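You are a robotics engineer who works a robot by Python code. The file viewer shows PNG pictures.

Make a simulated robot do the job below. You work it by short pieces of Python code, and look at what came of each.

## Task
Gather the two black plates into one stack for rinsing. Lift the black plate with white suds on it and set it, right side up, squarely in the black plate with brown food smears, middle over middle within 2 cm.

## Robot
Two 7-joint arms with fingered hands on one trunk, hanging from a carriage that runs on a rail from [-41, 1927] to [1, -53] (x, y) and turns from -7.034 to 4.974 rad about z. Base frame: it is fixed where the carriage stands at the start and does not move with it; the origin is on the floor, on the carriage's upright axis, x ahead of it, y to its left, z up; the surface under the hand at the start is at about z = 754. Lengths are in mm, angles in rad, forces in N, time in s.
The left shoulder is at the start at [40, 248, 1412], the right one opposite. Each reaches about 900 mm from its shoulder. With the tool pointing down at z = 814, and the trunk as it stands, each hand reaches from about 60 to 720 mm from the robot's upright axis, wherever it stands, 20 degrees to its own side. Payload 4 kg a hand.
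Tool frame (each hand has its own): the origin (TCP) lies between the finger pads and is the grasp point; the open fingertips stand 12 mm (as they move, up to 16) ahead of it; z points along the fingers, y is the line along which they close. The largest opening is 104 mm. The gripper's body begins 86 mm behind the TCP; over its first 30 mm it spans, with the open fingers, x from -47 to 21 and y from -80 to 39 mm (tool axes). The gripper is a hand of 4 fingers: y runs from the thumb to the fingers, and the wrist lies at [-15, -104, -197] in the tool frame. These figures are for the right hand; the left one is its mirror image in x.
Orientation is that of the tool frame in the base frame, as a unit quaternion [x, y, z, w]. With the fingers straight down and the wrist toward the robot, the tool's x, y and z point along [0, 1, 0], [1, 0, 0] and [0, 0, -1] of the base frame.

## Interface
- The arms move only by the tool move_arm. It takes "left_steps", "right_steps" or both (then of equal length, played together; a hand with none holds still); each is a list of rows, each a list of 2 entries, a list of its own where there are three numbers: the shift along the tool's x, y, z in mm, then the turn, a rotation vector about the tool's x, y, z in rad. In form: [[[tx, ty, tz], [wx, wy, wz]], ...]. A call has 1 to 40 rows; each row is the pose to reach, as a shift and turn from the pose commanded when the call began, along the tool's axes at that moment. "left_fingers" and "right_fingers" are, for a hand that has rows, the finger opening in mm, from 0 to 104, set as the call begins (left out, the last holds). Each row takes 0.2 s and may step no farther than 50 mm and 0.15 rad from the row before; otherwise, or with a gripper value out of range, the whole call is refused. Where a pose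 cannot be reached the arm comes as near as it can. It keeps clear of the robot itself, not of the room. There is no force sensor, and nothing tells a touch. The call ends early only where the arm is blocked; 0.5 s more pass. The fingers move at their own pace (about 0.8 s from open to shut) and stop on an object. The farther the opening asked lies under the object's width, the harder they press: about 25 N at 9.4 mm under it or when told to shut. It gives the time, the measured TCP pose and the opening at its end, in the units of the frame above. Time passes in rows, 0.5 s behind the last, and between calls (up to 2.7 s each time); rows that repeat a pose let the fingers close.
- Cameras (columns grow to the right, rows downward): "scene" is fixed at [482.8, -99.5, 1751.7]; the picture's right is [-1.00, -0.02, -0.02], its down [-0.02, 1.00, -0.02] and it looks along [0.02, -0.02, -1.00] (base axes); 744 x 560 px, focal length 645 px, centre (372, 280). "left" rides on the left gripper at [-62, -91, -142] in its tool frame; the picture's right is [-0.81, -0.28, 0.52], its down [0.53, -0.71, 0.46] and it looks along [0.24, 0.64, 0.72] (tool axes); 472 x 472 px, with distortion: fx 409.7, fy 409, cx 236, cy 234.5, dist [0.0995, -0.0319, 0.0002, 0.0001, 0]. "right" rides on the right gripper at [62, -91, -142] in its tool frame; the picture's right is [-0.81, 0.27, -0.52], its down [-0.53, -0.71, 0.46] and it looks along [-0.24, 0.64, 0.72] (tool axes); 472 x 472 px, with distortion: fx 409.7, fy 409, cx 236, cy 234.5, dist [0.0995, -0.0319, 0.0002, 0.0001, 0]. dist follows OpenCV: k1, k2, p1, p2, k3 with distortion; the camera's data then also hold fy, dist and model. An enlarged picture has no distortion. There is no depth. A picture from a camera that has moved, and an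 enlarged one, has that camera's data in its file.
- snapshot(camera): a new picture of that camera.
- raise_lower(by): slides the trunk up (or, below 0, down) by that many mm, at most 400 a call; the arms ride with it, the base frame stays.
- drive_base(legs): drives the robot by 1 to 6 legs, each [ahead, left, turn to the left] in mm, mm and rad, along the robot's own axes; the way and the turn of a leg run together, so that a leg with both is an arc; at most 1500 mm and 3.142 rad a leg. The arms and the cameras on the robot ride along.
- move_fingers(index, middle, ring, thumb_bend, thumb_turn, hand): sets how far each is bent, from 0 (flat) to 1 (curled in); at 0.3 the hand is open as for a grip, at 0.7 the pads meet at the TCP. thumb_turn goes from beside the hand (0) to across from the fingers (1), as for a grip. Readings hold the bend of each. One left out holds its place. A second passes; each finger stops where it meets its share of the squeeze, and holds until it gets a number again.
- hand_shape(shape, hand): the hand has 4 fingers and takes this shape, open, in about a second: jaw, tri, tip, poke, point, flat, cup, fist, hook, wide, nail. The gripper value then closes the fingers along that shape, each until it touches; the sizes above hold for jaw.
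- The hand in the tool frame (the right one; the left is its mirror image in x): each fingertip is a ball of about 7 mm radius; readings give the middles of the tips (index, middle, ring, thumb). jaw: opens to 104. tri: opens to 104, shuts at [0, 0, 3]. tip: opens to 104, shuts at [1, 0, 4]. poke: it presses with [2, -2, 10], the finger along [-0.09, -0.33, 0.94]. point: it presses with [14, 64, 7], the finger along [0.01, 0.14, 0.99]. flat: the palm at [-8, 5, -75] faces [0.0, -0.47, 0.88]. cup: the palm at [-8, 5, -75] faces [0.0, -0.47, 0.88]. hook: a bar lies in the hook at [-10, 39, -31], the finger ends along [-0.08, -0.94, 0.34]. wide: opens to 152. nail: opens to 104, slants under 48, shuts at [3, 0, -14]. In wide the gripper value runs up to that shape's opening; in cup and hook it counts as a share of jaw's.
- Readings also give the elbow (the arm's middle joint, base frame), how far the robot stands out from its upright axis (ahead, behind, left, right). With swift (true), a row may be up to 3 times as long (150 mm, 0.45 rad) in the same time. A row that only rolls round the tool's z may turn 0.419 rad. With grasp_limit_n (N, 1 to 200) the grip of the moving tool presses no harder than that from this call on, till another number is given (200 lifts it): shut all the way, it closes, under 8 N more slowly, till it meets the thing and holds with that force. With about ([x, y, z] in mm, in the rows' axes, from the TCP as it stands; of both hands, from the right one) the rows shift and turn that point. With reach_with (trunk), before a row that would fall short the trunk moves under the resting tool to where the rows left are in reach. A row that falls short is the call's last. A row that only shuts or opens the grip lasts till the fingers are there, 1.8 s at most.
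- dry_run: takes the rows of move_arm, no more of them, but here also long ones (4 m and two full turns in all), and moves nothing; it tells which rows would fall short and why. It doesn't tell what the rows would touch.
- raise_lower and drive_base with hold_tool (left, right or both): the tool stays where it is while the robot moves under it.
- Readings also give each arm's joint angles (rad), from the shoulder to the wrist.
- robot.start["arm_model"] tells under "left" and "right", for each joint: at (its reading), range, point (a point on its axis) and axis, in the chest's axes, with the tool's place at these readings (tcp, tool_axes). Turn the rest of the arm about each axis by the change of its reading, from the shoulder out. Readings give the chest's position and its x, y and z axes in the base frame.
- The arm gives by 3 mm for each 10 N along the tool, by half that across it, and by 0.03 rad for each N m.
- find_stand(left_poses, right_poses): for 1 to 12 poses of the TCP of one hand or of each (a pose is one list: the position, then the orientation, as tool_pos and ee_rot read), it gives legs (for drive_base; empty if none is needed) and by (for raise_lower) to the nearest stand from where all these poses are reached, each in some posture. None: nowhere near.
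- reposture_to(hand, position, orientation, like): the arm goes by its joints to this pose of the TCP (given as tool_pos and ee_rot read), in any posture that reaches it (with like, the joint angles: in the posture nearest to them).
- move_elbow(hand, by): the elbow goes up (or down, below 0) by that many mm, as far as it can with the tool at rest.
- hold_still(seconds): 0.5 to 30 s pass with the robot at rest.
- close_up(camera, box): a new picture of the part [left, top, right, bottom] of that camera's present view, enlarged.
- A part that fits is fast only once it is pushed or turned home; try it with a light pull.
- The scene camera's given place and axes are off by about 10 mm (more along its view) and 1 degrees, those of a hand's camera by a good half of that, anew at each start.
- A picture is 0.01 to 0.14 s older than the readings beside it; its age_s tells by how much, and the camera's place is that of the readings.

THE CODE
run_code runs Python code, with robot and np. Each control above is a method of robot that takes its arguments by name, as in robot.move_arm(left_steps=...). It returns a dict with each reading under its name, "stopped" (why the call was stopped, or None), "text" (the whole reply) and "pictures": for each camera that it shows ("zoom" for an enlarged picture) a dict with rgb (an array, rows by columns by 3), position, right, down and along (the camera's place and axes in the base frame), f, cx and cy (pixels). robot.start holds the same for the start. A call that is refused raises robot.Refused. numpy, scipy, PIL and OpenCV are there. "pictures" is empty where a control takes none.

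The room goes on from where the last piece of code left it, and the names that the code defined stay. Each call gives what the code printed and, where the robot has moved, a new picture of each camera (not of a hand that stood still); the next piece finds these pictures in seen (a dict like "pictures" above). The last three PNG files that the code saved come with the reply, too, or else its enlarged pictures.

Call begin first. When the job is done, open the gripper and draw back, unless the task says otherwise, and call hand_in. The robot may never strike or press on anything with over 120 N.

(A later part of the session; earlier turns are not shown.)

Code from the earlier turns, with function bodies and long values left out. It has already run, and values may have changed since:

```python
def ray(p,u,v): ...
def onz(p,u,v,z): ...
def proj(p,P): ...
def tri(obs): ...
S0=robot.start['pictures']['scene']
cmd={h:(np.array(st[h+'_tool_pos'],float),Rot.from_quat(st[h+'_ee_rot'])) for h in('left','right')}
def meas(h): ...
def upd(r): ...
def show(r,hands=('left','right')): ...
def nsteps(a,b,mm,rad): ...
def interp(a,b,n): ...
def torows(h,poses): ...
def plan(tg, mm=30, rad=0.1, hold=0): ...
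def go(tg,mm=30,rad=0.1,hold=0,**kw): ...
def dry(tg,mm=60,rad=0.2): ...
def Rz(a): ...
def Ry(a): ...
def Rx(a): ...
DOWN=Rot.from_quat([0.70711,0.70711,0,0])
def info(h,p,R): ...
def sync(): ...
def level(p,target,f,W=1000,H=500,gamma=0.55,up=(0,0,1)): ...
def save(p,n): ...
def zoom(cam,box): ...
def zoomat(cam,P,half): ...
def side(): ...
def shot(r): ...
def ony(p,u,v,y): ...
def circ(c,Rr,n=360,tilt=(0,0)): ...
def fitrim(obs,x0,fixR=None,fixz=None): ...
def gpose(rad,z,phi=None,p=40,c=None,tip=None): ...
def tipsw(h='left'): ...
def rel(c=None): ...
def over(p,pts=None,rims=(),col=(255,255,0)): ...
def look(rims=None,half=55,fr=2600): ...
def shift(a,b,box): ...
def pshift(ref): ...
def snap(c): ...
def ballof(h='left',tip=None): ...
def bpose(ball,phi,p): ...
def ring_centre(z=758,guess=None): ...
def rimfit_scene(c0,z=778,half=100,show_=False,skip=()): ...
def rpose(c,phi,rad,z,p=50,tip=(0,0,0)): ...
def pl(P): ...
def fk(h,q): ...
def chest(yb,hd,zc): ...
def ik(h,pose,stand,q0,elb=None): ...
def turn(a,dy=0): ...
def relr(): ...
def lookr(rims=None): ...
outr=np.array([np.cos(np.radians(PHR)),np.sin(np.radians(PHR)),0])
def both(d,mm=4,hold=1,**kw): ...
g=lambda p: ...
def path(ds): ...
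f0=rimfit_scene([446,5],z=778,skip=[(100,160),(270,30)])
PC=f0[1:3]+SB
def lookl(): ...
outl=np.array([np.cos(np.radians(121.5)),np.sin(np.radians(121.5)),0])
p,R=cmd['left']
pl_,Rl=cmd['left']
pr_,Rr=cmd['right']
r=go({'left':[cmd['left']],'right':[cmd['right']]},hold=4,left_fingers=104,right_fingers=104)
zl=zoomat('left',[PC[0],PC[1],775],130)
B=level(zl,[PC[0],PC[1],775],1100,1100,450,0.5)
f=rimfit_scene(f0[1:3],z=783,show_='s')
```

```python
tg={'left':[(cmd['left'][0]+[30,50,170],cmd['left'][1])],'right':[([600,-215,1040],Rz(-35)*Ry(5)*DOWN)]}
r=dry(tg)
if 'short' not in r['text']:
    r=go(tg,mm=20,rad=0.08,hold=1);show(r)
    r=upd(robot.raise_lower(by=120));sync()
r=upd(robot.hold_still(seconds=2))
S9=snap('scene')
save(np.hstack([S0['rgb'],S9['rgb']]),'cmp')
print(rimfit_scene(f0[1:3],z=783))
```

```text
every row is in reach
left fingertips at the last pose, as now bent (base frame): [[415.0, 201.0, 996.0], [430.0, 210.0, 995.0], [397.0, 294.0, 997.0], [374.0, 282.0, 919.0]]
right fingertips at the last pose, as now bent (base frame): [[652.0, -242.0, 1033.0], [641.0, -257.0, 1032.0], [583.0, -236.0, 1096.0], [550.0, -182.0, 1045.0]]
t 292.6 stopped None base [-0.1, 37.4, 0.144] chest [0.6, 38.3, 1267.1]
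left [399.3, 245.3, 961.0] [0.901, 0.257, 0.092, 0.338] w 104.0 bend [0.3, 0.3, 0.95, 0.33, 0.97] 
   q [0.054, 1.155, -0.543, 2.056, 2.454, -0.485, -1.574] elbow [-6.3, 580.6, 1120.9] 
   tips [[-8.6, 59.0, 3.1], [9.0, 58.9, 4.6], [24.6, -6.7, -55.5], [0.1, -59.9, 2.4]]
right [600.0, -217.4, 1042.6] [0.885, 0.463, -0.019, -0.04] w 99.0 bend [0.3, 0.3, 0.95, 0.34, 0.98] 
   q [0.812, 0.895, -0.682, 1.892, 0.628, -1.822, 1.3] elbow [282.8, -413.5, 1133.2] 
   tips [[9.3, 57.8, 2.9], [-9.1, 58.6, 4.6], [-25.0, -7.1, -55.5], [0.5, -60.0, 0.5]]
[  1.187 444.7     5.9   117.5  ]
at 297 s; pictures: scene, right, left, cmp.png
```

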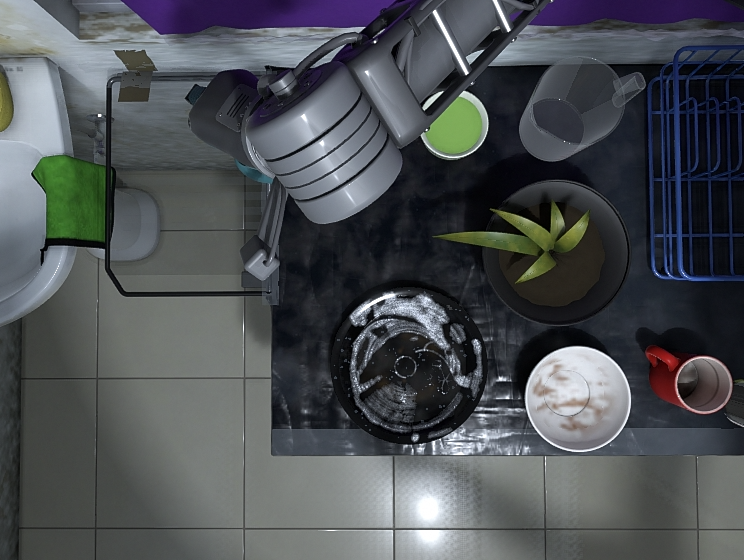

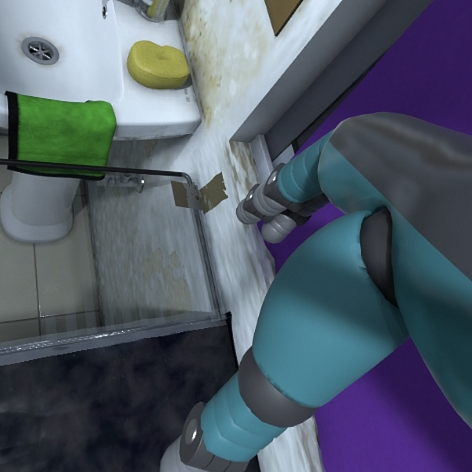

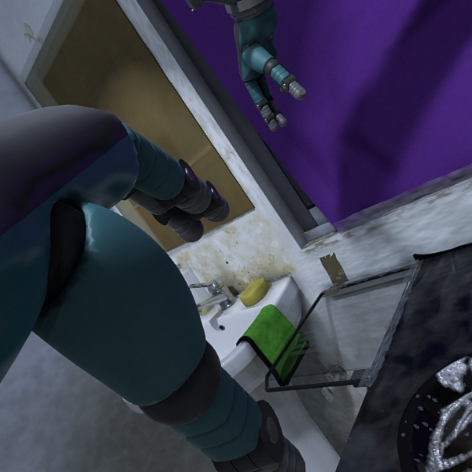

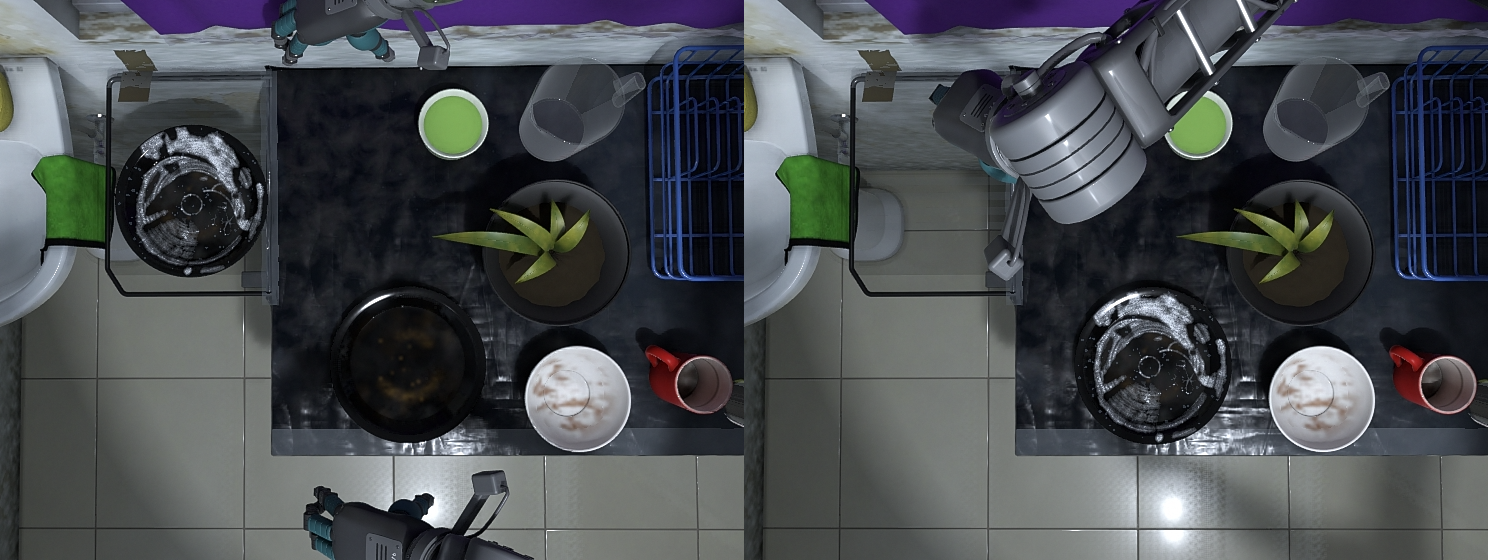

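Request:
hand_in()

```text
Handed in.
```

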